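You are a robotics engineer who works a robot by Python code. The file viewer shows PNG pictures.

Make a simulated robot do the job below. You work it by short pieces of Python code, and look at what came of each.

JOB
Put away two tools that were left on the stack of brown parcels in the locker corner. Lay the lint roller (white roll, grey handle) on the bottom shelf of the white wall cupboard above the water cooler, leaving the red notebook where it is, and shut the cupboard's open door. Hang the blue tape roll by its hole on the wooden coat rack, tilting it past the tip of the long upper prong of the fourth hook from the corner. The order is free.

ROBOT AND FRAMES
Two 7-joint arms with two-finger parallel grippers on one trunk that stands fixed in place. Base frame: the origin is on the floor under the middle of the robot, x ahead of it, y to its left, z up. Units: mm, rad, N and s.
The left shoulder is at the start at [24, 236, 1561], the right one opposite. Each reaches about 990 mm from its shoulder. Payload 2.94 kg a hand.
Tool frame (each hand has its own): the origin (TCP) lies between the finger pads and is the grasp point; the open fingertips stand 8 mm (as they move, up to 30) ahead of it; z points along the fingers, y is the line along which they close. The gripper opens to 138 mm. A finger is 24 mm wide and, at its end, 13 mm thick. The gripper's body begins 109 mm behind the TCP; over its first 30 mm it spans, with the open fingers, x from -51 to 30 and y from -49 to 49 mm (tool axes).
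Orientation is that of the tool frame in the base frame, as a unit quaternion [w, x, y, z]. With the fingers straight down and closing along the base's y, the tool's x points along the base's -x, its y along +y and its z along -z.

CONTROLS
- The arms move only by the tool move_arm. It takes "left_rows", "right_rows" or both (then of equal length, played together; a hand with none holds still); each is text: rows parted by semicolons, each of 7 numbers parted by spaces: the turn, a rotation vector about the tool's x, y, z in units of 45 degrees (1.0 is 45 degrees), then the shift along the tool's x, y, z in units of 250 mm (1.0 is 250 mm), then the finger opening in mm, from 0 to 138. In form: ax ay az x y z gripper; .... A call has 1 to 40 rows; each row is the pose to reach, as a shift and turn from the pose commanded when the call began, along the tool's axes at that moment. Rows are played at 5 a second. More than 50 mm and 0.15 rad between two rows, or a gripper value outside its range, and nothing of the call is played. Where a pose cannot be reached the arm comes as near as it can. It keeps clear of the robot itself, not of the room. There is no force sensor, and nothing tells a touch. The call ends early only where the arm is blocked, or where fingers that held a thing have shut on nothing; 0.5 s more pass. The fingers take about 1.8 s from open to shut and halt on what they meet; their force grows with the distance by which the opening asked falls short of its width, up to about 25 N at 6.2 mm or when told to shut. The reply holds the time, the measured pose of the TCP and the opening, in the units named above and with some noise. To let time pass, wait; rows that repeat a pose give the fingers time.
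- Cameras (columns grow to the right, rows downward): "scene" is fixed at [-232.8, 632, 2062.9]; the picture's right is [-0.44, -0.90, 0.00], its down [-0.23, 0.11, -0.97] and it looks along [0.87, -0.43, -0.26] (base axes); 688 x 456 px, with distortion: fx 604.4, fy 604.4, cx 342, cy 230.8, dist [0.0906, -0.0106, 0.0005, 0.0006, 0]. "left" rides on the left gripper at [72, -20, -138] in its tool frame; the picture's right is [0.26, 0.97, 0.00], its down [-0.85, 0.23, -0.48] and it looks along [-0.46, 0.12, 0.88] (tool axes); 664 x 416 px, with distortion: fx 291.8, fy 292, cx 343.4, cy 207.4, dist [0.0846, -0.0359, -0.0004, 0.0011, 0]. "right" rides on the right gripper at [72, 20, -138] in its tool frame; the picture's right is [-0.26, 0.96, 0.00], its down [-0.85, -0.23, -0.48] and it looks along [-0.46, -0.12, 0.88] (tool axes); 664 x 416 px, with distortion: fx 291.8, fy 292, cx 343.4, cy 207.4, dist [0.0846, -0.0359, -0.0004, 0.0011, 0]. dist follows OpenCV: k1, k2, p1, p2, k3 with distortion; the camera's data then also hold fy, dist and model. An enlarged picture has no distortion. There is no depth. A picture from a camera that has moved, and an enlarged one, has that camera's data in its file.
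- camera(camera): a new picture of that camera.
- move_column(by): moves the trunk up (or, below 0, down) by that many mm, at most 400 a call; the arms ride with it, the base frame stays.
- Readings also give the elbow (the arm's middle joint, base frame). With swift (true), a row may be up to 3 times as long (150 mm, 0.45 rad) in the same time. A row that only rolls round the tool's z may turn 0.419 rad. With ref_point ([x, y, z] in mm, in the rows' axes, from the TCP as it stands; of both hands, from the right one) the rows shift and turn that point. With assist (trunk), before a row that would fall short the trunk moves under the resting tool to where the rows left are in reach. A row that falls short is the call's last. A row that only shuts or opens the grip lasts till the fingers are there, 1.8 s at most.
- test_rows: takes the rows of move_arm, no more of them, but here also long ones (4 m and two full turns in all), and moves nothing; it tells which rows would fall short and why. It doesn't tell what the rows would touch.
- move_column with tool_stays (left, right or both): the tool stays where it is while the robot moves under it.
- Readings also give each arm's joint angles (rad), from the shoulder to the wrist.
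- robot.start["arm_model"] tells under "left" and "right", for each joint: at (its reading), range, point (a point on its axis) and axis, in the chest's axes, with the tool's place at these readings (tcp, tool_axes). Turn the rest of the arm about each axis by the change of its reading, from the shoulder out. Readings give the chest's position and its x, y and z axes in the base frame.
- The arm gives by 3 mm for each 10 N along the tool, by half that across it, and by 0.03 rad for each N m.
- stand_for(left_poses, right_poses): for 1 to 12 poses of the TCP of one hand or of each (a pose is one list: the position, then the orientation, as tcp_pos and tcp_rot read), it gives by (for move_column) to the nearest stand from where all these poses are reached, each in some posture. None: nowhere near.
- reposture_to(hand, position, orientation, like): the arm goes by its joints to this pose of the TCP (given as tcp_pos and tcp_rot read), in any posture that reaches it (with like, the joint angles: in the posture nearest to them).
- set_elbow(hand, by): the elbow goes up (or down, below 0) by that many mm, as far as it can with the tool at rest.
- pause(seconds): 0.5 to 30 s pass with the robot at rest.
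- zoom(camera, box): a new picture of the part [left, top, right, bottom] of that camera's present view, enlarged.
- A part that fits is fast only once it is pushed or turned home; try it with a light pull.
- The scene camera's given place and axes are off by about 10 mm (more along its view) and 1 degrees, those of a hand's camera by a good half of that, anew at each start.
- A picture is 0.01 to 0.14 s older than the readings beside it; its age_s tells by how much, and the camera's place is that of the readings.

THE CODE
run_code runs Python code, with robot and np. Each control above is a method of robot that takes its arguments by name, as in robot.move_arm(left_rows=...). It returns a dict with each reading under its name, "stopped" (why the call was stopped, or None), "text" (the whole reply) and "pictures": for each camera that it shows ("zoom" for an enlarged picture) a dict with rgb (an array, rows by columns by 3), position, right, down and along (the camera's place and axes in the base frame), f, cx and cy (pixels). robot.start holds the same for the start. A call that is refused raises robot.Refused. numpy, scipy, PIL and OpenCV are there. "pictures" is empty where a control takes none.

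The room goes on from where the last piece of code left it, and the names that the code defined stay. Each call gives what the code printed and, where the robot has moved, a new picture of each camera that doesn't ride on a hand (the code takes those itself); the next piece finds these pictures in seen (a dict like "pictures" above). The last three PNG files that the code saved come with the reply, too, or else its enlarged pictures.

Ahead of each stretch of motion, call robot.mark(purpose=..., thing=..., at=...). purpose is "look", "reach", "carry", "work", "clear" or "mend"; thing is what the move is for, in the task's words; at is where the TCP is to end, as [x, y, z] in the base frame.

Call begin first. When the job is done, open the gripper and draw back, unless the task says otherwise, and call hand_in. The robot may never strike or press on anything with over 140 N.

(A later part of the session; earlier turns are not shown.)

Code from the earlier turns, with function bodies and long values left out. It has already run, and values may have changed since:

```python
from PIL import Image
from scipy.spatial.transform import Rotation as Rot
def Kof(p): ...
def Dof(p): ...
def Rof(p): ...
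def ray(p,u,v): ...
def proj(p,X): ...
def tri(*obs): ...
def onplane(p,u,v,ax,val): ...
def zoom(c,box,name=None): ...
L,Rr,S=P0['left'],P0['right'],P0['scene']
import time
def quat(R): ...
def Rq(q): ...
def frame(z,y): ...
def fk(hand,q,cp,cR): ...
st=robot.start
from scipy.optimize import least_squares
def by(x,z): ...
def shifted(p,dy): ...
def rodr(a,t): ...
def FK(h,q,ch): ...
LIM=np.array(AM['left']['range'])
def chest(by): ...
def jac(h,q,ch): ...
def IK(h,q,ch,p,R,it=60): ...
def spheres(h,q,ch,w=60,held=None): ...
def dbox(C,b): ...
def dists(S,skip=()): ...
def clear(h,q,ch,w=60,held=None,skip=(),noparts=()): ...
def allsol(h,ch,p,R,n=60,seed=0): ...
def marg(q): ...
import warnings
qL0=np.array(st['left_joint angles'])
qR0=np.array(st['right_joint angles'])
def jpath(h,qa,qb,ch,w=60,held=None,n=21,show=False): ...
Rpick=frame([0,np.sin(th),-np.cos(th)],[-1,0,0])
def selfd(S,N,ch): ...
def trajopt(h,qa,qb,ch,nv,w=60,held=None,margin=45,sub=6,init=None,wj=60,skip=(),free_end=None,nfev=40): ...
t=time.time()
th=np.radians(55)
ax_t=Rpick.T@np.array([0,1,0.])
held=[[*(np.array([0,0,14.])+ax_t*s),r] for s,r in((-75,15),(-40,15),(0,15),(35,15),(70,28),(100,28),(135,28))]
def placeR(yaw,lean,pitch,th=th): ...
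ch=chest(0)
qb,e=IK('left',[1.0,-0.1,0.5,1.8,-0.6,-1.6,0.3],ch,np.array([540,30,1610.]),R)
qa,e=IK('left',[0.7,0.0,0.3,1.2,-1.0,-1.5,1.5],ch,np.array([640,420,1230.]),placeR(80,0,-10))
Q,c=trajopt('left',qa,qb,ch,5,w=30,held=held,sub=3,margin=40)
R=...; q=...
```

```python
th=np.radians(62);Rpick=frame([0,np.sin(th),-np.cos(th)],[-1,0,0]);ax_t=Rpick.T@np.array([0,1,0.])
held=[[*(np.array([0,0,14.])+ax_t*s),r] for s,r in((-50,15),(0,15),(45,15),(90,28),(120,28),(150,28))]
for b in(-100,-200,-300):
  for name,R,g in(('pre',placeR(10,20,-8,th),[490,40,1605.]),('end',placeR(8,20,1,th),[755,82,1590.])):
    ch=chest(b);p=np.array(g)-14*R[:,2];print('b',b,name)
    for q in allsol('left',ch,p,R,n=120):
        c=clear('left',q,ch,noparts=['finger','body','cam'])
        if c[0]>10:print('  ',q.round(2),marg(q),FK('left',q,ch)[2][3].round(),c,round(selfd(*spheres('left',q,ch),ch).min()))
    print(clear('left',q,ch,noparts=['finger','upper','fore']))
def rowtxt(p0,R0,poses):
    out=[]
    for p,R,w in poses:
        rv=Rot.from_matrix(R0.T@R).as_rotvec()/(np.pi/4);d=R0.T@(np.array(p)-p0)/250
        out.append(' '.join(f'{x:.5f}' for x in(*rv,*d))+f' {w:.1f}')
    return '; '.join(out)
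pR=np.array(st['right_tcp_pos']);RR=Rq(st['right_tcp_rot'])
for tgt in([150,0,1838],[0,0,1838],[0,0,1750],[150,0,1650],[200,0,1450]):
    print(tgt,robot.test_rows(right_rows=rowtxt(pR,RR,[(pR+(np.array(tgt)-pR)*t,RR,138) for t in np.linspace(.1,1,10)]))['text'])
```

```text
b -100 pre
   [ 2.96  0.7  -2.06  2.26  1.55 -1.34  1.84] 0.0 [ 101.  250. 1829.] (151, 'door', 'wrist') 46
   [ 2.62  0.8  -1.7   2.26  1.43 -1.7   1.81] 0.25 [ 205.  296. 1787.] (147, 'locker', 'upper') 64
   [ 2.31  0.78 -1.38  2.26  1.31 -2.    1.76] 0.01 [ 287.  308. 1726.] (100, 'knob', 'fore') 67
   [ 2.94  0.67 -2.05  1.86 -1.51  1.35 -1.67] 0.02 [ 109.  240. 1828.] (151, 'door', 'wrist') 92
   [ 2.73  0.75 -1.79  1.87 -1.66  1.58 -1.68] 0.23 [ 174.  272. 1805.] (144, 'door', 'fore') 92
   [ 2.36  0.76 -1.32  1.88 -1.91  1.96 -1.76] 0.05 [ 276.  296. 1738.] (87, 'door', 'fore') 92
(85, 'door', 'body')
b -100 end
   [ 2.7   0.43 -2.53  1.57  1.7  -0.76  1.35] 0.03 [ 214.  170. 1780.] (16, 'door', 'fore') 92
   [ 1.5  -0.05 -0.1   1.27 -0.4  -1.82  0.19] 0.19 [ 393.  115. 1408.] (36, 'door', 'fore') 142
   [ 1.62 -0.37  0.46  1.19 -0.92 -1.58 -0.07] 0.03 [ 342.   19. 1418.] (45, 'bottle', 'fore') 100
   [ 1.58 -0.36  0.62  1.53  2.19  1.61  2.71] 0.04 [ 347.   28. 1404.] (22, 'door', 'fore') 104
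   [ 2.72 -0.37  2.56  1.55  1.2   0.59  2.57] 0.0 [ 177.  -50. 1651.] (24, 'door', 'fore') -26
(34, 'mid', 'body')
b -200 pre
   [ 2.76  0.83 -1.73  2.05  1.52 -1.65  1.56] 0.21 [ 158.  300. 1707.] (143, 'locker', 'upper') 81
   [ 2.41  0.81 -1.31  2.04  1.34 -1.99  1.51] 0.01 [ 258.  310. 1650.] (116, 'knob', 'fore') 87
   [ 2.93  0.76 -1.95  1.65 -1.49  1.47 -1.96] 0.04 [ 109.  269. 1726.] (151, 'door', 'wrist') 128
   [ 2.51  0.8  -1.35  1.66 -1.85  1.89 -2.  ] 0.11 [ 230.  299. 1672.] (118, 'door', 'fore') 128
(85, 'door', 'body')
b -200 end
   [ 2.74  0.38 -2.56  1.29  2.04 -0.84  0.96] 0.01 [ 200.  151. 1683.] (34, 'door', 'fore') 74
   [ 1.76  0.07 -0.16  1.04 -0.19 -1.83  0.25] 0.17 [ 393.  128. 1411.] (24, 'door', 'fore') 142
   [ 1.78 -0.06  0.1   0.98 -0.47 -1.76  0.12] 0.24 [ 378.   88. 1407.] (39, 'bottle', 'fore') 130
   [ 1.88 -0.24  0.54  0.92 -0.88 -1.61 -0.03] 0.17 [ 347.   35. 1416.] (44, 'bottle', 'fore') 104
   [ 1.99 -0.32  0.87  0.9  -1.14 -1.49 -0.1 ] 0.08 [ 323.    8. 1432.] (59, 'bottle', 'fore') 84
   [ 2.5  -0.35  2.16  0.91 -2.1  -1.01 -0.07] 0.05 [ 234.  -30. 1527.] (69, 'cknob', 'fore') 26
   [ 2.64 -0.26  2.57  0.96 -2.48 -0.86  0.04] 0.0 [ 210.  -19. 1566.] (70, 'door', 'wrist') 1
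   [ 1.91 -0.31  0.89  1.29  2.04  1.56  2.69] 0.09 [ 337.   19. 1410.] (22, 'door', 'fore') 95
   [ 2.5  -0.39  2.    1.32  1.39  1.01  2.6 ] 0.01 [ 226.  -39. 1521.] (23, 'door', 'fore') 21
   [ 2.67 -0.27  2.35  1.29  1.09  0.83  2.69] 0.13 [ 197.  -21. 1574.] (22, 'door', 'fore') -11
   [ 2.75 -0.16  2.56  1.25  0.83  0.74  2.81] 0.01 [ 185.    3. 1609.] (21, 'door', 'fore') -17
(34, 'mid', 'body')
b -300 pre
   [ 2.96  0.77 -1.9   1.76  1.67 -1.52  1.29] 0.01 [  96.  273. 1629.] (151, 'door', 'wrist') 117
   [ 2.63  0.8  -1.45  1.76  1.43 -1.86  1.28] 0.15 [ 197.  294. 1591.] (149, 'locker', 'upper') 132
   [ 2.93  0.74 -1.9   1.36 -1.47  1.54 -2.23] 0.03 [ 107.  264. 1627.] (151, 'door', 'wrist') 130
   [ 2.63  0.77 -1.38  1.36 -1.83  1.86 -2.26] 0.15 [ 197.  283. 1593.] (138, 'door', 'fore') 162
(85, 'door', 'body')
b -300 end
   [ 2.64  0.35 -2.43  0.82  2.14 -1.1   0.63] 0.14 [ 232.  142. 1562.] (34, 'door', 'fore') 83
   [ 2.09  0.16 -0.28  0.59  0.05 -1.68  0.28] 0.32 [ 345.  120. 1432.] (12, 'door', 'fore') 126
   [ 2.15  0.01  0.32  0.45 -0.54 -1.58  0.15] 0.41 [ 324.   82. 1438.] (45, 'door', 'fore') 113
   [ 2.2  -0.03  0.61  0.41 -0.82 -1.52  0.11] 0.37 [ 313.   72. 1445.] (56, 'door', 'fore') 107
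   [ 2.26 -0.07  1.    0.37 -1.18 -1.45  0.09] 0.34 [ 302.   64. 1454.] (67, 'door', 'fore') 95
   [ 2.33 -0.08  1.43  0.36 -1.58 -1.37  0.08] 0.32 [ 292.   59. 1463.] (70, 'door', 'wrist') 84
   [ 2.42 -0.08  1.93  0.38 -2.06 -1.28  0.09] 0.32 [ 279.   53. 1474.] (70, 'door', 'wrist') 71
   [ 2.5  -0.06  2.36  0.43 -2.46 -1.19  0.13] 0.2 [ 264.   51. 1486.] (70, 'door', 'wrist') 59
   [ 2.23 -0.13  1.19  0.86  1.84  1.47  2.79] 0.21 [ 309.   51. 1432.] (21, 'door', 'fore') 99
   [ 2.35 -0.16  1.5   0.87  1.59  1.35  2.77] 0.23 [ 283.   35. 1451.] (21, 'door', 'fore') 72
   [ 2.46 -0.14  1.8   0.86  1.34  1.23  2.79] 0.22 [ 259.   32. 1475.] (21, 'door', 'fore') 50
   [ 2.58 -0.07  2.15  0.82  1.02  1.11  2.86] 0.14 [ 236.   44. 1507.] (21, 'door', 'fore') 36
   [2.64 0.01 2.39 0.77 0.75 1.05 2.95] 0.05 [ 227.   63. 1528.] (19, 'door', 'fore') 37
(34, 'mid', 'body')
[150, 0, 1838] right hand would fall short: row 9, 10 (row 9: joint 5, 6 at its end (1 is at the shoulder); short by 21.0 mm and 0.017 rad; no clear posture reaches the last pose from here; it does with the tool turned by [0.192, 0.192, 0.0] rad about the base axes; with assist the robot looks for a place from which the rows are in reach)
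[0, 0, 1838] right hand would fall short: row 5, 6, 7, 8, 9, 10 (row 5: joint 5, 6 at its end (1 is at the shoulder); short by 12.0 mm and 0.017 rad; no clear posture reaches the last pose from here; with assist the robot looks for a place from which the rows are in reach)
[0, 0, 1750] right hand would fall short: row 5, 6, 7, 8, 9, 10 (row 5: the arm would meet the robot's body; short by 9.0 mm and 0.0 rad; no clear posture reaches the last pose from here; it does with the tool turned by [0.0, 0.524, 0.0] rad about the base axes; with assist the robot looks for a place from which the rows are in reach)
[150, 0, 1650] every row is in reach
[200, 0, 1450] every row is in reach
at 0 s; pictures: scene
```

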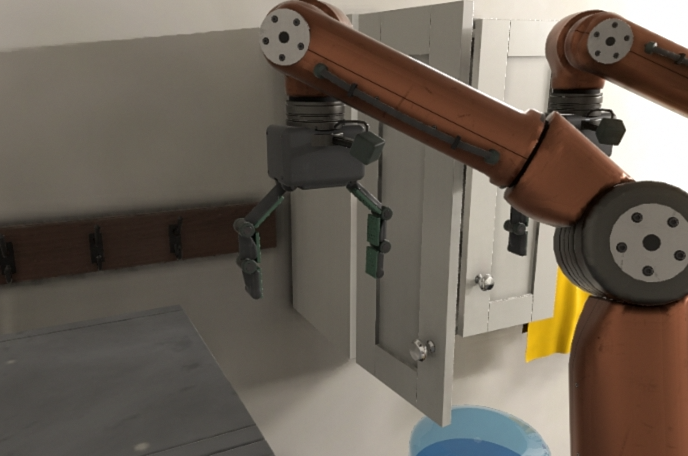

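```python
def mkheld(ax):return [[*(np.array([0,0,14.])+ax*s),r] for s,r in((-50,15),(0,15),(45,15),(90,28),(120,28),(150,28))]
flip=rodr([0,0,1],np.pi)
for sy,thd,seed_a,seed_b in((-1,70,[0.81,-0.11,0.61,1.53,1.91,1.47,1.05],[1.9,-0.2,0.8,1.29,2.04,1.56,-0.4]),(1,62,[0.7,0.0,0.3,1.2,-1.0,-1.5,1.5],[1.88,-0.2,0.5,0.92,-0.88,-1.61,0])):
  th=np.radians(thd);F=np.eye(3) if sy==1 else flip
  ax=(placeR(0,0,0,th)@F).T@[1,0,0];hd=mkheld(ax)
  for b in(-100,-250):
    ch=chest(b);R=placeR(8,20,0,th)@F;qb,e1=IK('left',seed_b,ch,np.array([720,60,1615.]),R)
    qa,e2=IK('left',seed_a,ch,np.array([620,400,1330.+b]),placeR(80,0,-5,th)@F)
    Q,c=trajopt('left',qa,qb,ch,7,w=30,held=hd,sub=2,margin=40,init=[IK('left',np.array(seed_a)*(1-t)+np.array(seed_b)*t,ch,np.array(p,float),placeR(y,l,pi,th)@F)[0] for t,p,y,l,pi in((.1,[580,350,1330],70,0,-10),(.2,[520,280,1420],60,0,-15),(.4,[480,170,1470],45,0,-10),(.5,[480,60,1480],20,0,-10),(.6,[490,40,1570],-10,0,-20),(.8,[570,30,1610],-5,10,-10),(.9,[650,40,1615],3,15,-5))])
    print('sy',sy,'b',b,round(c))
    for q in Q:
        p,R,pts,_=FK('left',q,ch);print(q.round(2),marg(q),p.round(),(R@ax).round(2),pts[3].round(),pts[5].round(),clear('left',q,ch,30,hd))
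print('right arm')
def follow(h,q,ch,poses,w=60,held=None,show=True,noparts=()):
    out=[]
    for p,R,*_ in poses:
        q,e=IK(h,q,ch,np.array(p,float),R);out.append(q)
        if show:print(q.round(2),marg(q),round(e),np.round(p),FK(h,q,ch)[2][3].round(),clear(h,q,ch,w,held,noparts=noparts))
    return out
def lerp(a,b,n):
    rv=Rot.from_matrix(b[1]@a[1].T).as_rotvec()
    return [(np.array(a[0])*(1-t)+np.array(b[0])*t,Rot.from_rotvec(rv*t).as_matrix()@a[1]) for t in np.linspace(0,1,n+1)[1:]]
th=np.radians(65)
for b in(-100,):
    ch=chest(b);A=(pR+[0,0,b],RR);B=([340,100,1640],placeR(80,0,0,th));C=([490,20,1620],placeR(15,0,0,th));D=([745,80,1595],placeR(8,0,0,th))
    follow('right',qR0,ch,lerp(A,B,5)+lerp(B,C,4)+lerp(C,D,3),w=30)
```

```text
sy -1 b -100 56656
[ 0.65 -0.25  0.28  1.74  1.59  1.49  0.8 ] 0.15 [ 620.  400. 1230.] [0.17 0.98 0.09] [ 254.  139. 1141.] [ 577.  156. 1297.] (52, 'bottle', 'wrist')
[ 0.58 -0.18  0.09  2.01  1.84  1.63  0.51] 0.23 [ 601.  358. 1271.] [0.38 0.92 0.  ] [ 241.  165. 1124.] [ 511.  134. 1358.] (40, 'bottle', 'wrist')
[ 0.54 -0.09 -0.09  2.21  1.99  1.76  0.31] 0.24 [ 577.  307. 1305.] [0.58 0.81 0.01] [ 235.  193. 1113.] [ 443.  105. 1391.] (45, 'bottle', 'wrist')
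[ 0.55 -0.02 -0.28  2.32  2.03  1.88  0.17] 0.13 [ 553.  246. 1332.] [0.72 0.69 0.06] [ 240.  211. 1114.] [ 388.   64. 1405.] (54, 'bottle', 'wrist')
[ 0.55 -0.13 -0.41  2.39  1.94  1.89 -0.06] 0.12 [ 525.  187. 1355.] [0.82 0.57 0.06] [ 230.  170. 1115.] [ 340.   23. 1423.] (38, 'bottle', 'body')
[ 0.98 -0.23 -0.34  2.39  2.22  1.83 -0.21] 0.12 [ 517.   48. 1564.] [0.92 0.16 0.36] [ 319.  104. 1225.] [ 270.  -20. 1557.] (32, 'bottom', 'held')
[ 1.17 -0.27 -0.09  2.15  2.35  1.78 -0.25] 0.13 [ 583.   33. 1614.] [0.95 0.12 0.28] [ 341.   78. 1284.] [ 333.  -24. 1627.] (46, 'notebook', 'held')
[ 1.35 -0.28  0.08  1.86  2.35  1.74 -0.28] 0.12 [ 648.   19. 1636.] [0.98 0.14 0.16] [ 355.   62. 1341.] [ 403.  -46. 1678.] (48, 'notebook', 'held')
[ 1.47 -0.38  0.46  1.67  2.28  1.58 -0.42] 0.03 [ 720.   60. 1615.] [0.99 0.14 0.  ] [ 344.   32. 1371.] [ 485.   -3. 1698.] (17, 'notebook', 'finger')
sy -1 b -250 67788
[ 0.65 -0.25  0.28  1.74  1.59  1.49  0.8 ] 0.15 [ 620.  400. 1080.] [0.17 0.98 0.09] [254. 139. 991.] [ 577.  156. 1147.] (52, 'bottle', 'wrist')
[ 0.73 -0.27  0.17  2.08  1.74  1.64  0.51] 0.13 [ 584.  354. 1195.] [ 0.31  0.95 -0.03] [ 270.  125. 1011.] [ 497.  131. 1289.] (42, 'bottle', 'wrist')
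[ 0.85 -0.27 -0.    2.27  1.73  1.77  0.35] 0.14 [ 542.  287. 1306.] [0.45 0.89 0.04] [ 295.  110. 1043.] [ 411.   80. 1381.] (47, 'bottle', 'wrist')
[ 1.04 -0.28 -0.16  2.35  1.69  1.88  0.22] 0.12 [ 499.  208. 1406.] [0.58 0.8  0.16] [ 322.   85. 1095.] [ 325.   24. 1449.] (39, 'door', 'cam')
[ 1.12 -0.28 -0.3   2.34  1.82  1.89  0.06] 0.12 [ 488.  121. 1457.] [0.74 0.58 0.34] [ 330.   75. 1116.] [ 276.  -24. 1457.] (32, 'door', 'held')
[ 1.36 -0.27 -0.07  2.39  2.66  1.8  -0.28] 0.13 [ 443.  -27. 1581.] [ 0.79 -0.21  0.58] [ 354.   60. 1192.] [ 199.   12. 1509.] (39, 'cknob', 'held')
[ 1.59 -0.28  0.23  2.01  2.5   1.85 -0.46] 0.12 [ 551.   17. 1613.] [ 0.95 -0.06  0.31] [ 358.   42. 1269.] [ 294.    7. 1618.] (42, 'door', 'body')
[ 1.79 -0.28  0.41  1.56  2.28  1.69 -0.4 ] 0.12 [ 642.   17. 1641.] [0.98 0.11 0.17] [ 347.   27. 1333.] [ 395.  -44. 1680.] (42, 'mid', 'held')
[ 1.93 -0.28  0.8   1.32  2.13  1.55 -0.45] 0.12 [ 720.   60. 1615.] [0.99 0.14 0.  ] [ 336.   22. 1373.] [ 485.   -3. 1698.] (17, 'notebook', 'finger')
sy 1 b -100 52762
[ 0.7  -0.08  0.07  1.37 -1.25 -1.73  1.14] 0.27 [ 620.  400. 1230.] [0.17 0.98 0.09] [ 283.  192. 1150.] [ 579.  167. 1330.] (46, 'bottle', 'fore')
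[ 0.65 -0.14  0.03  1.84 -1.12 -1.75  0.79] 0.26 [ 572.  372. 1298.] [ 0.41  0.91 -0.01] [ 262.  171. 1137.] [ 466.  172. 1419.] (50, 'bottle', 'fore')
[ 0.65 -0.26 -0.11  2.06 -1.23 -1.78  0.58] 0.14 [ 522.  306. 1360.] [0.54 0.84 0.06] [ 249.  123. 1144.] [ 380.  119. 1465.] (40, 'door', 'wrist')
[ 0.66 -0.28 -0.42  2.01 -1.46 -1.89  0.55] 0.12 [ 479.  211. 1407.] [0.56 0.79 0.24] [ 244.  108. 1147.] [ 330.   10. 1469.] (42, 'bottle', 'fore')
[ 0.85 -0.28 -0.72  2.22 -1.08 -1.89  0.17] 0.12 [ 467.   49. 1509.] [0.89 0.12 0.44] [ 279.   89. 1189.] [ 217.  -11. 1516.] (35, 'bottom', 'held')
[ 1.08 -0.28 -0.45  2.09 -0.88 -1.81  0.11] 0.12 [ 526.   43. 1589.] [0.89 0.06 0.46] [ 321.   75. 1252.] [ 273.   -1. 1589.] (42, 'door', 'body')
[ 1.32 -0.28 -0.17  1.83 -0.68 -1.88  0.03] 0.12 [ 597.   40. 1622.] [0.97 0.02 0.26] [ 349.   58. 1331.] [ 348.    3. 1676.] (41, 'door', 'body')
[ 1.51 -0.28  0.07  1.56 -0.6  -1.81 -0.08] 0.12 [ 663.   37. 1646.] [ 0.99 -0.05  0.12] [ 357.   46. 1390.] [ 423.   11. 1732.] (46, 'door', 'body')
[ 1.65 -0.4   0.44  1.22 -0.95 -1.62 -0.07] 0.0 [ 720.   60. 1615.] [0.99 0.14 0.  ] [ 334.    8. 1423.] [ 501.  -12. 1728.] (16, 'notebook', 'finger')
sy 1 b -250 60826
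[ 0.7  -0.08  0.07  1.37 -1.25 -1.73  1.14] 0.27 [ 620.  400. 1080.] [0.17 0.98 0.09] [ 283.  192. 1000.] [ 579.  167. 1180.] (46, 'bottle', 'fore')
[ 0.8  -0.17  0.14  1.8  -1.06 -1.81  0.65] 0.19 [ 594.  361. 1170.] [ 0.48  0.87 -0.13] [ 297.  153. 1025.] [ 484.  182. 1317.] (50, 'bottle', 'fore')
[ 0.89 -0.25  0.03  2.01 -1.05 -1.89  0.43] 0.12 [ 564.  290. 1256.] [ 0.68  0.74 -0.04] [ 305.  115. 1051.] [ 400.  140. 1385.] (46, 'bottle', 'fore')
[ 0.93 -0.28 -0.25  2.07 -1.15 -1.89  0.43] 0.12 [ 528.  201. 1339.] [0.74 0.64 0.21] [ 303.   94. 1063.] [ 327.   56. 1408.] (57, 'bottle', 'fore')
[ 1.   -0.28 -0.52  2.17 -1.15 -1.89  0.38] 0.12 [ 475.  107. 1411.] [0.79 0.41 0.46] [ 309.   80. 1080.] [ 238.    7. 1413.] (35, 'door', 'held')
[ 1.28 -0.21 -0.56  2.07 -0.84 -1.78  0.03] 0.2 [ 475.  -13. 1535.] [ 0.75 -0.12  0.65] [ 354.   78. 1164.] [ 227.  -34. 1469.] (51, 'cknob', 'held')
[ 1.61 -0.28 -0.08  1.76 -0.66 -1.89 -0.19] 0.12 [ 548.   13. 1599.] [ 0.92 -0.12  0.37] [ 353.   33. 1273.] [ 292.   -8. 1614.] (48, 'bottle', 'fore')
[ 1.87 -0.28  0.3   1.31 -0.76 -1.78 -0.18] 0.12 [ 624.   39. 1638.] [0.98 0.   0.2 ] [ 335.   16. 1356.] [ 379.   -8. 1702.] (42, 'mid', 'held')
[ 2.05 -0.16  0.52  0.75 -0.82 -1.64  0.04] 0.24 [ 720.   60. 1615.] [ 0.99  0.14 -0.  ] [ 331.   42. 1428.] [ 501.  -12. 1728.] (16, 'notebook', 'finger')
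right arm
[ 2.93  0.8  -1.86  1.37  2.8  -1.66  0.86] 0.04 0 [ 351.   18. 1718.] [ 106. -282. 1825.] (86, 'door', 'body')
[ 2.95  0.96 -1.82  1.65  2.74 -1.32  0.71] 0.02 0 [ 348.   38. 1699.] [  93. -341. 1815.] (81, 'door', 'finger')
[ 2.91  1.11 -1.78  1.9   2.68 -0.98  0.53] 0.06 0 [ 346.   59. 1679.] [  95. -392. 1795.] (69, 'door', 'finger')
[ 2.81  1.22 -1.73  2.1   2.62 -0.66  0.31] 0.16 0 [ 343.   79. 1660.] [ 114. -431. 1769.] (49, 'door', 'finger')
[ 2.58  1.27 -1.59  2.23  2.6  -0.4  -0.01] 0.26 0 [ 340.  100. 1640.] [ 158. -456. 1736.] (40, 'door', 'finger')
[ 2.97  1.21 -2.06  2.33  2.26 -0.19  0.47] 0.0 0 [ 378.   80. 1635.] [  82. -428. 1778.] (25, 'door', 'finger')
[ 2.96  1.19 -2.17  2.4   1.33 -0.31  1.44] 0.01 0 [ 415.   60. 1630.] [  87. -425. 1780.] (21, 'door', 'finger')
[ 2.96  1.1  -2.17  2.38  1.24 -0.55  1.7 ] 0.0 0 [ 452.   40. 1625.] [  90. -394. 1795.] (39, 'door', 'finger')
[ 2.97  0.96 -2.17  2.31  1.3  -0.76  1.86] 0.0 0 [ 490.   20. 1620.] [  95. -345. 1814.] (63, 'door', 'finger')
[ 2.81  0.82 -2.2   2.1   1.23 -0.72  1.87] 0.15 0 [ 575.   40. 1612.] [ 153. -299. 1809.] (47, 'door', 'body')
[ 2.68  0.67 -2.21  1.85  1.25 -0.67  1.82] 0.29 0 [ 660.   60. 1603.] [ 207. -251. 1790.] (26, 'bottom', 'finger')
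[ 2.53  0.51 -2.22  1.53  1.36 -0.64  1.68] 0.35 0 [ 745.   80. 1595.] [ 260. -200. 1755.] (6, 'notebook', 'finger')
at 0 s; pictures: none, as the robot has not moved
```

```python
Z9=zoom('right',[335,255,495,385],'z1.png')
Z10=zoom('scene',[280,260,560,440],'z2.png')
Z11=zoom('left',[60,80,240,200],'z3.png')
from scipy.interpolate import CubicSpline,PchipInterpolator
from scipy.spatial.transform import RotationSpline
def path(keys,v=40,wv=0.12,n=None,ease=(True,True)):
    """keys: (pos,R,width); smooth path, rows spaced by at most v mm / wv rad"""
    P=np.array([k[0] for k in keys],float);Rs=Rot.from_matrix([k[1] for k in keys]);W=np.array([k[2] for k in keys],float)
    d=np.maximum(np.maximum(np.linalg.norm(np.diff(P,axis=0),axis=1)/v,(Rs[1:]*Rs[:-1].inv()).magnitude()/wv),1e-3);s=np.r_[0,np.cumsum(d)]
    fp=PchipInterpolator(s,P);fw=PchipInterpolator(s,W)
    mid=Rs[len(keys)//2];fr=PchipInterpolator(s,(Rs*mid.inv()).as_rotvec());FR=lambda x:Rot.from_rotvec(fr(x))*mid
    ss=np.linspace(0,s[-1],600);pp=fp(ss);rr=FR(ss)
    L=np.r_[0,np.cumsum(np.maximum(np.maximum(np.linalg.norm(np.diff(pp,axis=0),axis=1)/v,(rr[1:]*rr[:-1].inv()).magnitude()/wv),1e-9))]
    def prof(n):
        k=np.ones(n)
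        for i,f in enumerate((.35,.7)):
            if ease[0] and i<n:k[i]=min(k[i],f)
            if ease[1] and i<n:k[-1-i]=min(k[-1-i],f)
        return k
    if n is None:
        n=1
        while prof(n).sum()<L[-1]:n+=1
    k=prof(n);x=np.interp(np.cumsum(k)/k.sum()*L[-1],L,ss)
    return [(fp(a),FR(a).as_matrix(),float(np.clip(fw(a),0,138))) for a in x]
pL=np.array(st['left_tcp_pos']);RL=Rq(st['left_tcp_rot'])
a=np.radians(25);RpL=frame([0,np.sin(a),-np.cos(a)],[1,0,0])
RparkR=placeR(70,0,0,np.radians(30))
dz=np.array([0,0,-300.])
KL=[(pL+dz,RL,138),([540,400,1280],lerp((pL,RL),(pL,RpL),2)[0][1],110),([673,500,930],RpL,95)]
PL=path(KL,v=45);PR=path([(pR+dz,RR,138),([290,-290,1400],RparkR,70)],n=len(PL));print(len(PL))
qs=follow('left',qL0,chest(-300),PL,w=120);follow('left',qs[-1],chest(-500),[([673,500,730],RpL),([673,556,612],RpL)],noparts=['finger'])
qs=follow('right',qR0,chest(-300),PR[::3],w=120);follow('right',qs[-1],chest(-500),[([290,-290,1200],RparkR)])
print(robot.test_rows(left_rows=rowtxt(pL+dz,RL,PL),right_rows=rowtxt(pR+dz,RR,PR))['text'])
```

```text
18
[2.93 0.35 2.18 1.23 0.33 1.98 2.22] 0.03 0 [ 372.  362. 1526.] [ 120.  174. 1619.] (61, 'locker', 'finger')
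[2.91 0.35 2.22 1.27 0.32 1.92 2.17] 0.06 0 [ 391.  364. 1503.] [ 131.  172. 1616.] (59, 'locker', 'finger')
[2.87 0.34 2.28 1.31 0.31 1.83 2.09] 0.1 0 [ 418.  368. 1469.] [ 147.  172. 1611.] (56, 'locker', 'finger')
[2.82 0.35 2.34 1.34 0.31 1.74 2.02] 0.15 0 [ 444.  373. 1434.] [ 165.  173. 1604.] (55, 'locker', 'finger')
[2.77 0.35 2.4  1.36 0.3  1.65 1.94] 0.17 0 [ 470.  378. 1398.] [ 184.  175. 1597.] (65, 'locker', 'finger')
[2.72 0.35 2.45 1.38 0.29 1.57 1.87] 0.12 0 [ 493.  385. 1362.] [ 203.  179. 1588.] (78, 'locker', 'fore')
[2.67 0.36 2.5  1.39 0.28 1.48 1.8 ] 0.07 0 [ 516.  391. 1325.] [ 223.  183. 1577.] (81, 'knob', 'fore')
[2.61 0.37 2.54 1.4  0.27 1.39 1.73] 0.02 0 [ 536.  399. 1287.] [ 243.  188. 1565.] (78, 'locker', 'cam')
[2.54 0.36 2.57 1.41 0.29 1.31 1.65] 0.0 0 [ 556.  406. 1248.] [ 265.  188. 1549.] (77, 'door', 'fore')
[2.47 0.33 2.57 1.41 0.33 1.23 1.55] 0.0 0 [ 574.  415. 1210.] [ 288.  185. 1528.] (67, 'door', 'fore')
[2.39 0.31 2.57 1.41 0.37 1.16 1.45] 0.0 0 [ 591.  425. 1171.] [ 310.  184. 1506.] (58, 'door', 'upper')
[2.31 0.29 2.57 1.4  0.41 1.09 1.36] 0.0 0 [ 608.  436. 1131.] [ 331.  185. 1481.] (52, 'door', 'upper')
[2.22 0.28 2.56 1.38 0.46 1.02 1.27] 0.0 0 [ 623.  447. 1092.] [ 351.  188. 1454.] (57, 'door', 'upper')
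[2.14 0.27 2.57 1.35 0.5  0.96 1.19] 0.0 0 [ 638.  459. 1052.] [ 368.  193. 1426.] (74, 'door', 'upper')
[2.05 0.27 2.56 1.31 0.54 0.9  1.11] 0.0 0 [ 651.  472. 1012.] [ 383.  201. 1396.] (99, 'door', 'upper')
[1.96 0.27 2.57 1.26 0.58 0.85 1.04] 0.0 0 [662. 485. 972.] [ 396.  210. 1364.] (129, 'door', 'upper')
[1.9  0.27 2.56 1.22 0.6  0.82 0.99] 0.0 0 [670. 495. 944.] [ 404.  219. 1341.] (136, 'locker', 'finger')
[1.87 0.27 2.57 1.2  0.61 0.8  0.97] 0.0 0 [673. 500. 930.] [ 407.  223. 1330.] (135, 'lhandle', 'fore')
[2.27 0.27 2.56 1.69 0.81 0.54 0.66] 0.01 0 [673 500 730] [ 482.  179. 1178.] (75, 'bottle', 'upper')
[1.96 0.27 2.53 1.55 1.17 0.5  0.44] 0.03 0 [673 556 612] [ 512.  214. 1064.] (99, 'bottle', 'upper')
[ 2.87  0.66 -1.9   1.1   2.85 -1.98  1.  ] 0.01 0 [ 352.   -9. 1535.] [ 131. -232. 1622.] (74, 'door', 'finger')
[ 2.92  0.89 -1.9   1.41  2.8  -1.82  0.84] 0.04 0 [ 342.  -57. 1512.] [ 106. -315. 1619.] (104, 'bottle', 'finger')
[ 2.95  1.13 -1.88  1.67  2.74 -1.7   0.65] 0.02 0 [ 330. -111. 1486.] [  86. -400. 1593.] (93, 'bottle', 'finger')
[ 2.95  1.37 -1.86  1.86  2.68 -1.65  0.45] 0.02 0 [ 318. -164. 1460.] [  72. -475. 1547.] (98, 'bottle', 'finger')
[ 2.94  1.6  -1.84  1.99  2.65 -1.65  0.21] 0.03 0 [ 306. -218. 1435.] [  58. -535. 1485.] (118, 'bottle', 'finger')
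[ 2.92  1.82 -1.83  2.05  2.64 -1.7  -0.06] 0.05 0 [ 294. -271. 1409.] [  44. -577. 1417.] (146, 'bottle', 'finger')
[ 2.95  2.02 -1.3   2.14  2.82 -1.88  0.11] 0.02 0 [ 290 -290 1200] [ 134. -600. 1144.] (171, 'bottle', 'finger')
every row is in reach
at 0 s; pictures: scene, z1.png, z2.png, z3.png
```

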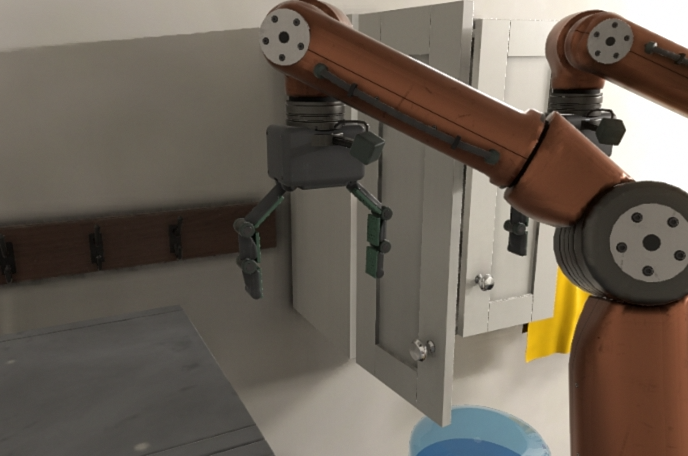

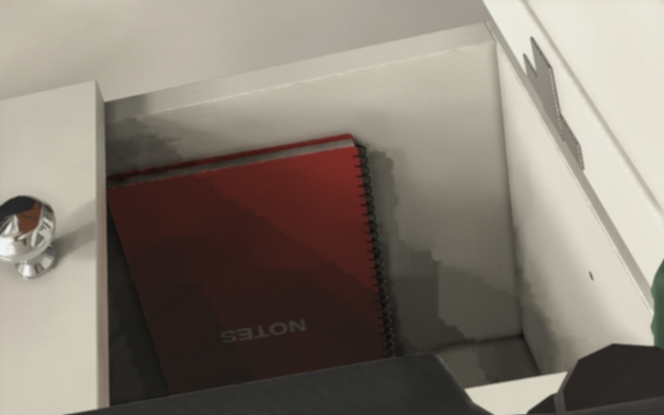

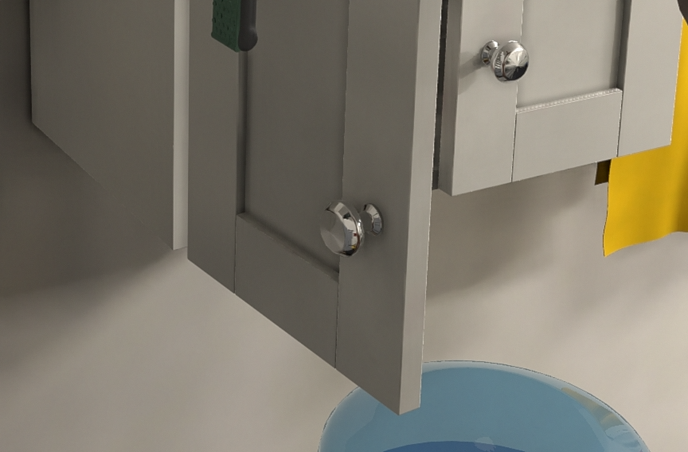

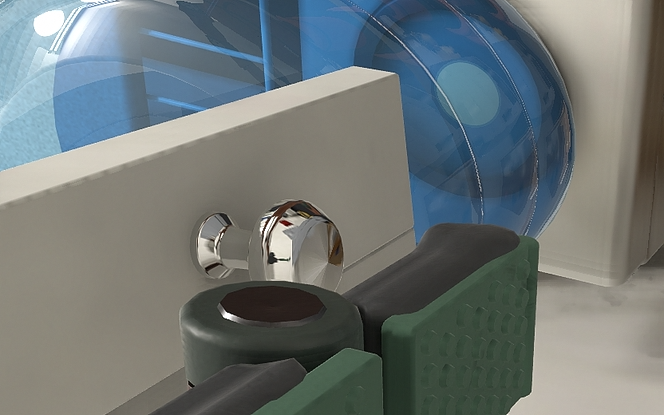

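```python
def upd(r,show=True):
    global ST,CH
    ST=r;CH=(np.array(r['chest position']),np.array(r['chest axes']).T)
    if show:print(r['text']);print('stopped:',r['stopped'])
    return r
def pose(h):return np.array(ST[h+'_tcp_pos']),Rq(ST[h+'_tcp_rot'])
def qq(h):return np.array(ST[h+'_joint angles'])
def cam(c,name=None,s=2):
    p=robot.camera(camera=c)['pictures'][c]
    if name:Image.fromarray(p['rgb']).resize((p['rgb'].shape[1]*s,p['rgb'].shape[0]*s),Image.LANCZOS).save(name)
    return p
robot.mark(purpose='reach',thing='lint roller',at=[673,556,612])
upd(robot.move_column(by=-340))
L1=cam('left','l.png');R1=cam('right','r.png')
print(FK('left',qq('left'),CH)[0],FK('right',qq('right'),CH)[0])
```

```text
time: 4.8
left_tcp_pos: [410.8, 359.6, 1470.2]
left_tcp_rot: [-0.037, 0.0, 0.999, 0.001]
left_width: 138.0
left_joint angles: [2.96, 0.347, 2.14, 1.227, 0.326, 2.011, 2.234]
left_elbow: [172.3, 173.0, 1572.2]
right_tcp_pos: [351.5, -3.7, 1497.0]
right_tcp_rot: [0.001, 0.0, 1.0, 0.0]
right_width: 137.9
right_joint angles: [2.962, 0.698, -1.805, 1.134, 2.841, -2.014, 1.143]
right_elbow: [160.2, -244.2, 1578.6]
trunk travel left (down, up): [-351.0, 384.0]
chest position: [30.8, 0.1, 1179.3]
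chest axes: [[0.9964, 0.0, -0.0853], [0.0, 1.0, -0.0001], [0.0853, 0.0001, 0.9964]]
the left hand was carried 49.0 mm aside
stopped: None
[ 410.11032924  360.18771858 1470.04906131] [ 352.65026616   -3.44876559 1498.81660389]
at 5 s; pictures: scene, l.png, r.png
```

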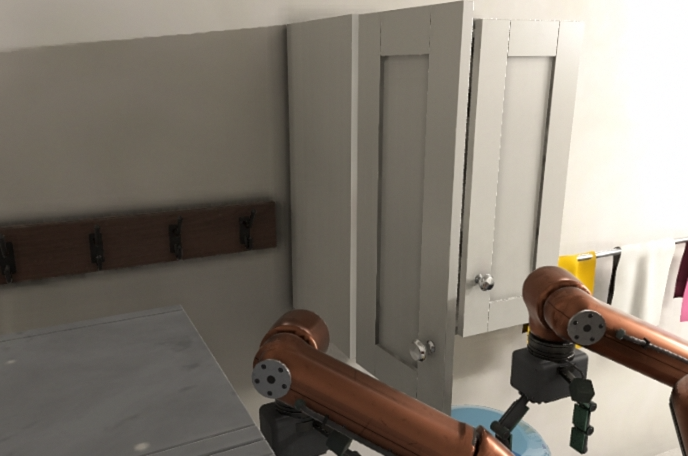

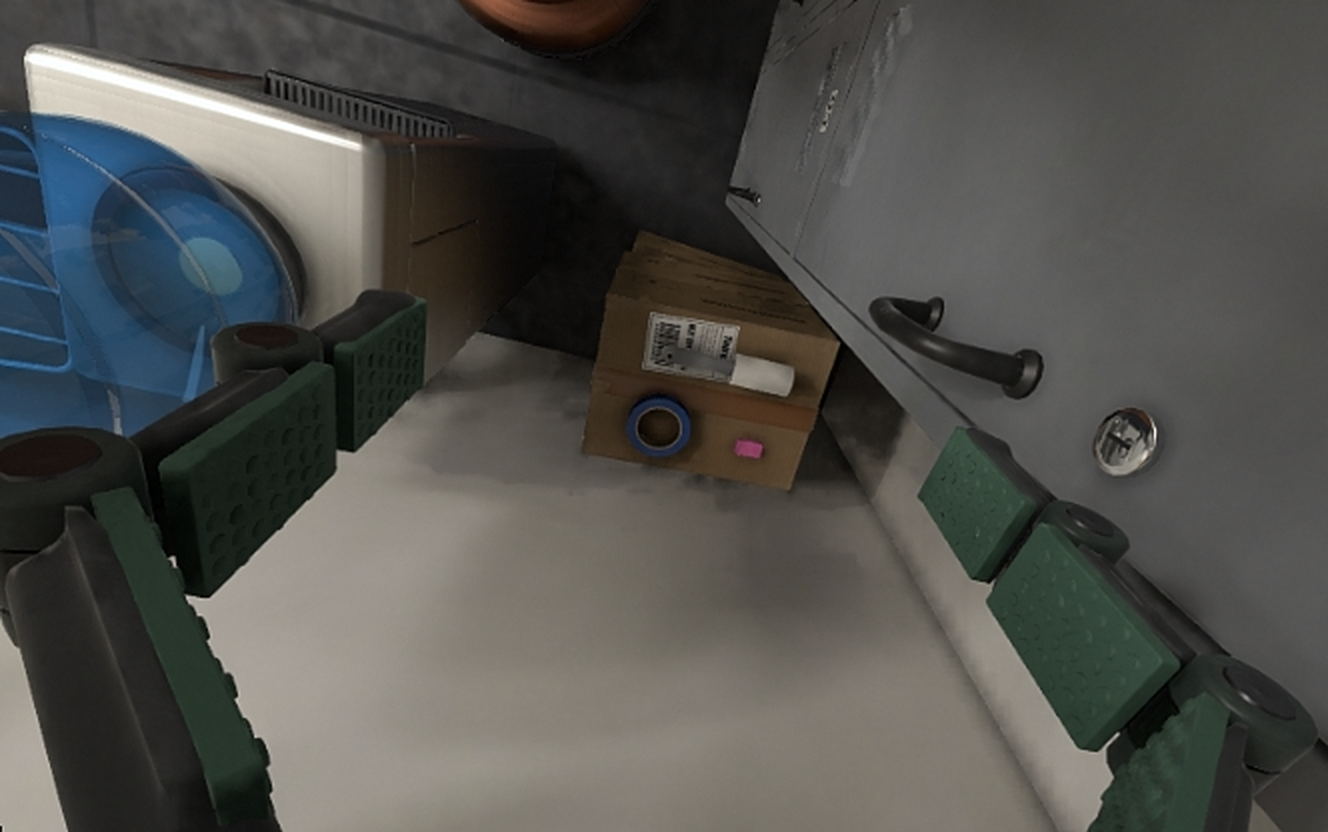

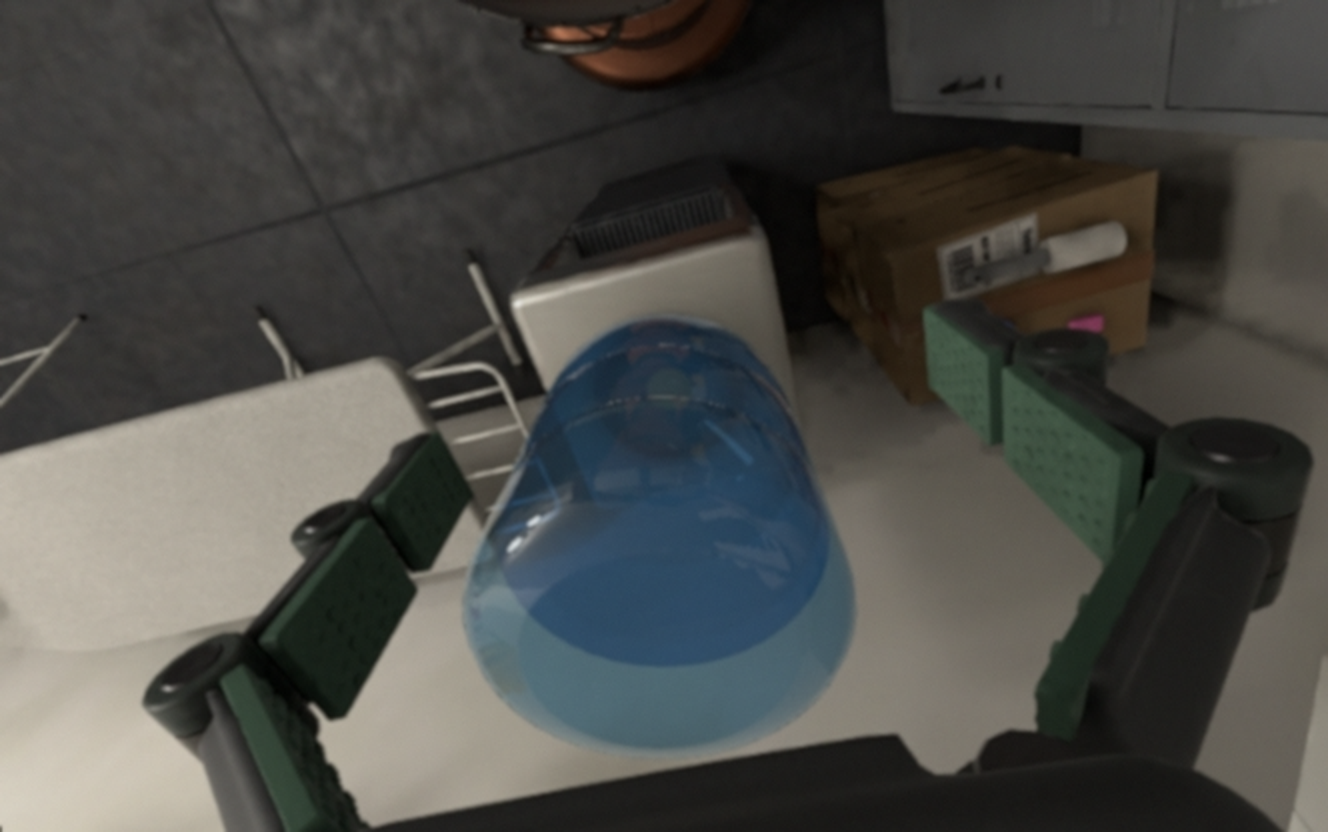

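```python
S1=seen['scene']
ZS_a=zoom('scene',[150,195,290,290],'z3.png');ZS_b=zoom('scene',[270,0,600,220])
ZL1=zoom('left',[305,145,415,240],'z1.png');ZR1=zoom('right',[455,85,585,175],'z2.png')
def chest(by):
    a=max(0,0.085+(-by-340)*0.0011);return np.array([360*np.sin(a),0,1520+by]),rodr([0,1,0],a)
print('cooler corner',tri((L,277/2,70/2),(Rr,560/2,235/2),(L1,25/2,47/2),(R1,511/2,294/2)))
print('lock',tri((L,824/2,273/2),(L1,1126/2,442/2)),'handle',tri((L,770/2,237/2),(L1,882/2,310/2)))
print('bottle far rim',tri((Rr,690/2,490/2),(R1,700/2,755/2)))
for z in(1380,1400):print([onplane(R1,u/2,v/2,2,z) for u,v in((463,610),(857,610),(660,757))],[onplane(Rr,u/2,v/2,2,z) for u,v in((559,390),(779,390),(670,492))])
pL,RL=pose('left');pR,RR=pose('right')
KL=[(pL,RL,138),([550,400,1230],lerp((pL,RL),(pL,RpL),2)[0][1],110),([673,500,890],RpL,95)]
PL=path(KL,v=45);PR=path([(pR,RR,138),([300,-280,1400],RparkR,70)],n=len(PL));print(len(PL))
qs=follow('left',qq('left'),CH,PL[1::2],w=120);follow('left',qs[-1],chest(-500),[([673,500,730],RpL),([673,556,612],RpL)],noparts=['finger'])
qs=follow('right',qq('right'),CH,PR[::3],w=120);follow('right',qs[-1],chest(-500),[([300,-280,1240],RparkR)])
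print(robot.test_rows(left_rows=rowtxt(pL,RL,PL),right_rows=rowtxt(pR,RR,PR))['text'])
```

```text
cooler corner (array([ 425.3, -237.8,  964.7]), [3.3, 3.7, 3.9, 3.4])
lock (array([ 393.8,  498.5, 1447.5]), [1.2, 1.2]) handle (array([ 397.4,  467.6, 1306.6]), [0.9, 0.9])
bottle far rim (array([ 709. ,  -92.7, 1361.2]), [2.0, 2.0])
[array([ 507.3, -184.1, 1380. ]), array([ 570. ,   42.8, 1380. ]), array([ 674.9, -111.3, 1380. ])] [array([ 523.1, -198.3, 1380. ]), array([ 588.4,   41.8, 1380. ]), array([ 691.9, -116.1, 1380. ])]
[array([ 489.7, -168.5, 1400. ]), array([ 547.5,   40.7, 1400. ]), array([ 644.2, -101.4, 1400. ])] [array([ 515. , -191.1, 1400. ]), array([ 578. ,   40.9, 1400. ]), array([ 678.1, -111.7, 1400. ])]
17
[2.93 0.34 2.2  1.28 0.31 1.92 2.15] 0.03 0 [ 433.  363. 1437.] [ 184.  167. 1566.] (60, 'locker', 'finger')
[2.87 0.33 2.32 1.37 0.29 1.73 1.99] 0.1 0 [ 476.  373. 1370.] [ 210.  165. 1555.] (65, 'lhandle', 'finger')
[2.79 0.34 2.43 1.43 0.27 1.53 1.83] 0.14 0 [ 517.  387. 1297.] [ 242.  169. 1540.] (79, 'door', 'fore')
[2.69 0.36 2.53 1.48 0.24 1.33 1.68] 0.03 0 [ 556.  403. 1217.] [ 277.  178. 1520.] (66, 'door', 'fore')
[2.55 0.33 2.56 1.51 0.3  1.14 1.49] 0.0 0 [ 590.  422. 1137.] [ 321.  178. 1484.] (55, 'door', 'upper')
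[2.38 0.29 2.56 1.51 0.41 0.97 1.27] 0.0 0 [ 621.  445. 1056.] [ 366.  177. 1434.] (62, 'door', 'upper')
[2.21 0.27 2.56 1.47 0.54 0.82 1.06] 0.0 0 [649. 471. 974.] [ 404.  185. 1376.] (109, 'door', 'upper')
[2.05 0.27 2.56 1.4  0.64 0.72 0.9 ] 0.0 0 [669. 495. 904.] [ 428.  200. 1320.] (116, 'bottle', 'upper')
[2.29 0.28 2.56 1.7  0.8  0.54 0.66] 0.01 0 [673 500 730] [ 483.  180. 1179.] (75, 'bottle', 'upper')
[1.98 0.28 2.53 1.55 1.18 0.5  0.43] 0.03 0 [673 556 612] [ 513.  213. 1064.] (98, 'bottle', 'upper')
[ 2.97  0.74 -1.8   1.19  2.83 -1.99  1.12] 0.0 0 [ 350.  -10. 1495.] [ 157. -258. 1580.] (77, 'door', 'finger')
[ 2.95  0.97 -1.7   1.47  2.74 -1.87  0.99] 0.01 0 [ 341.  -60. 1477.] [ 151. -344. 1566.] (81, 'bottle', 'finger')
[ 2.95  1.2  -1.65  1.7   2.7  -1.79  0.78] 0.02 0 [ 331. -114. 1458.] [ 138. -425. 1534.] (79, 'bottle', 'finger')
[ 2.92  1.43 -1.6   1.85  2.67 -1.76  0.54] 0.05 0 [ 321. -169. 1439.] [ 124. -493. 1485.] (91, 'bottle', 'finger')
[ 2.88  1.65 -1.56  1.95  2.67 -1.76  0.26] 0.09 0 [ 310. -224. 1420.] [ 107. -545. 1427.] (114, 'bottle', 'finger')
[ 2.84  1.82 -1.54  1.97  2.69 -1.79 -0.02] 0.13 0 [ 301. -274. 1402.] [  88. -577. 1374.] (139, 'bottle', 'finger')
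[ 2.97  1.91 -1.29  2.03  2.81 -1.9   0.14] 0.0 0 [ 300 -280 1240] [ 154. -589. 1180.] (157, 'bottle', 'finger')
every row is in reach
at 5 s; pictures: scene, z3.png, z1.png, z2.png
```

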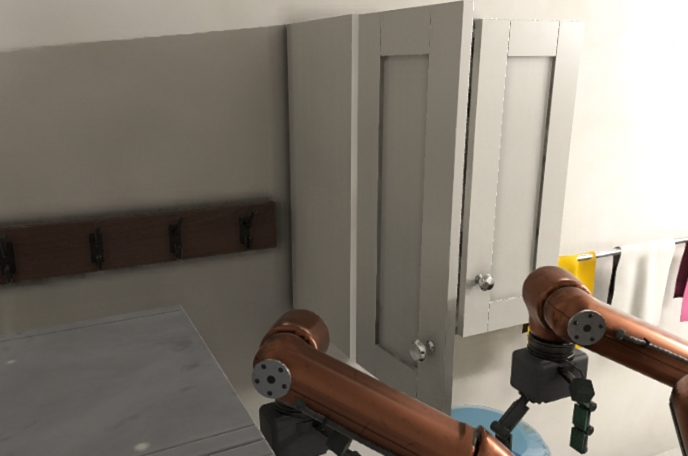

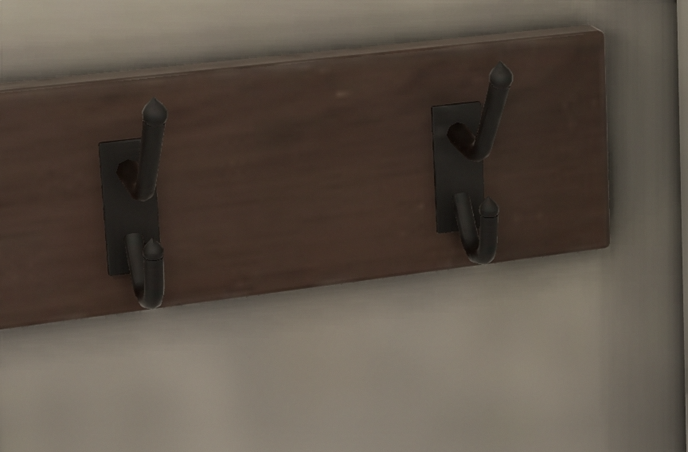

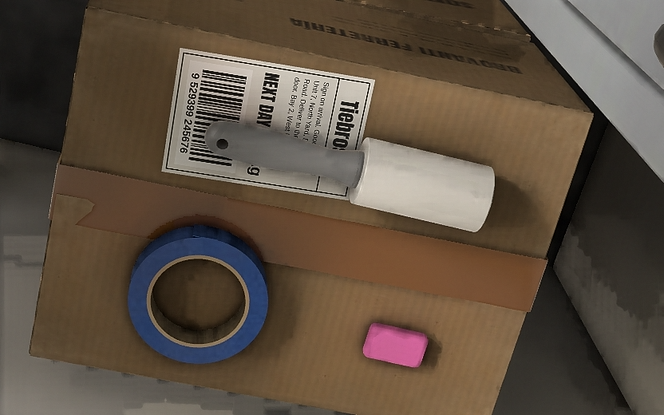

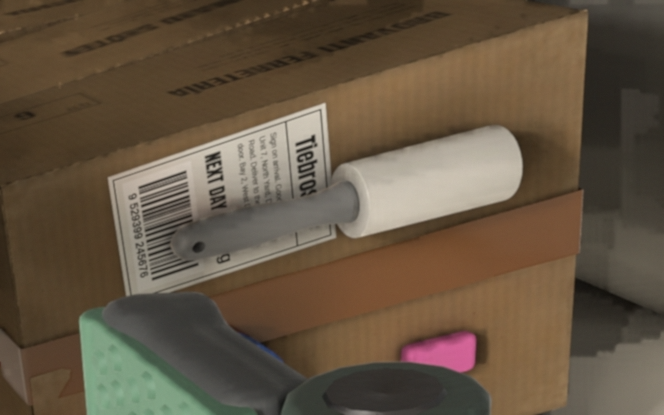

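```python
print('hole',tri((ZL1,221,144),(ZR1,198,247)),'c1',tri((ZL1,179,48),(ZR1,108,178)),'c2',tri((ZL1,376,80),(ZR1,326,103)),'corner',tri((ZL1,593,113),(ZR1,587,9)))
robot.mark(purpose='reach',thing='lint roller',at=[673,556,630])
upd(robot.move_arm(left_rows=rowtxt(pL,RL,PL),right_rows=rowtxt(pR,RR,PR)))
L2=cam('left','l.png');R2=cam('right','r.png')
for h in('left','right'):print(clear(h,qq(h),CH))
```

```text
hole (array([672.2, 415. , 643.5]), [3.5, 3.5]) c1 (array([613.2, 365.1, 614. ]), [3.9, 3.9]) c2 (array([602.8, 526.3, 602. ]), [5.4, 5.4]) corner (array([588.1, 713. , 588.7]), [6.5, 6.5])
time: 9.4
left_tcp_pos: [672.6, 499.1, 889.3]
left_tcp_rot: [-0.153, 0.692, 0.689, 0.152]
left_width: 93.9
left_joint angles: [1.862, 0.04, 2.227, 1.459, 1.166, 0.901, 0.606]
left_elbow: [435.7, 145.7, 1236.2]
right_tcp_pos: [302.6, -278.6, 1400.1]
right_tcp_rot: [0.211, -0.553, 0.792, 0.149]
right_width: 68.8
right_joint angles: [2.423, 1.829, -1.096, 1.967, 2.705, -1.822, -0.028]
right_elbow: [99.3, -581.9, 1363.7]
left joints allow a turn about the tool's z of: [3.84, -2.443]
right joints allow a turn about the tool's z of: [2.967, -2.967]
trunk travel left (down, up): [-351.0, 384.0]
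chest position: [30.7, -0.2, 1180.1]
chest axes: [[0.9964, 0.0, -0.0847], [0.0, 1.0, 0.0001], [0.0847, -0.0001, 0.9964]]
stopped: None
(65, 'bottle', 'upper')
(155, 'bottle', 'finger')
at 9 s; pictures: scene, l.png, r.png
```

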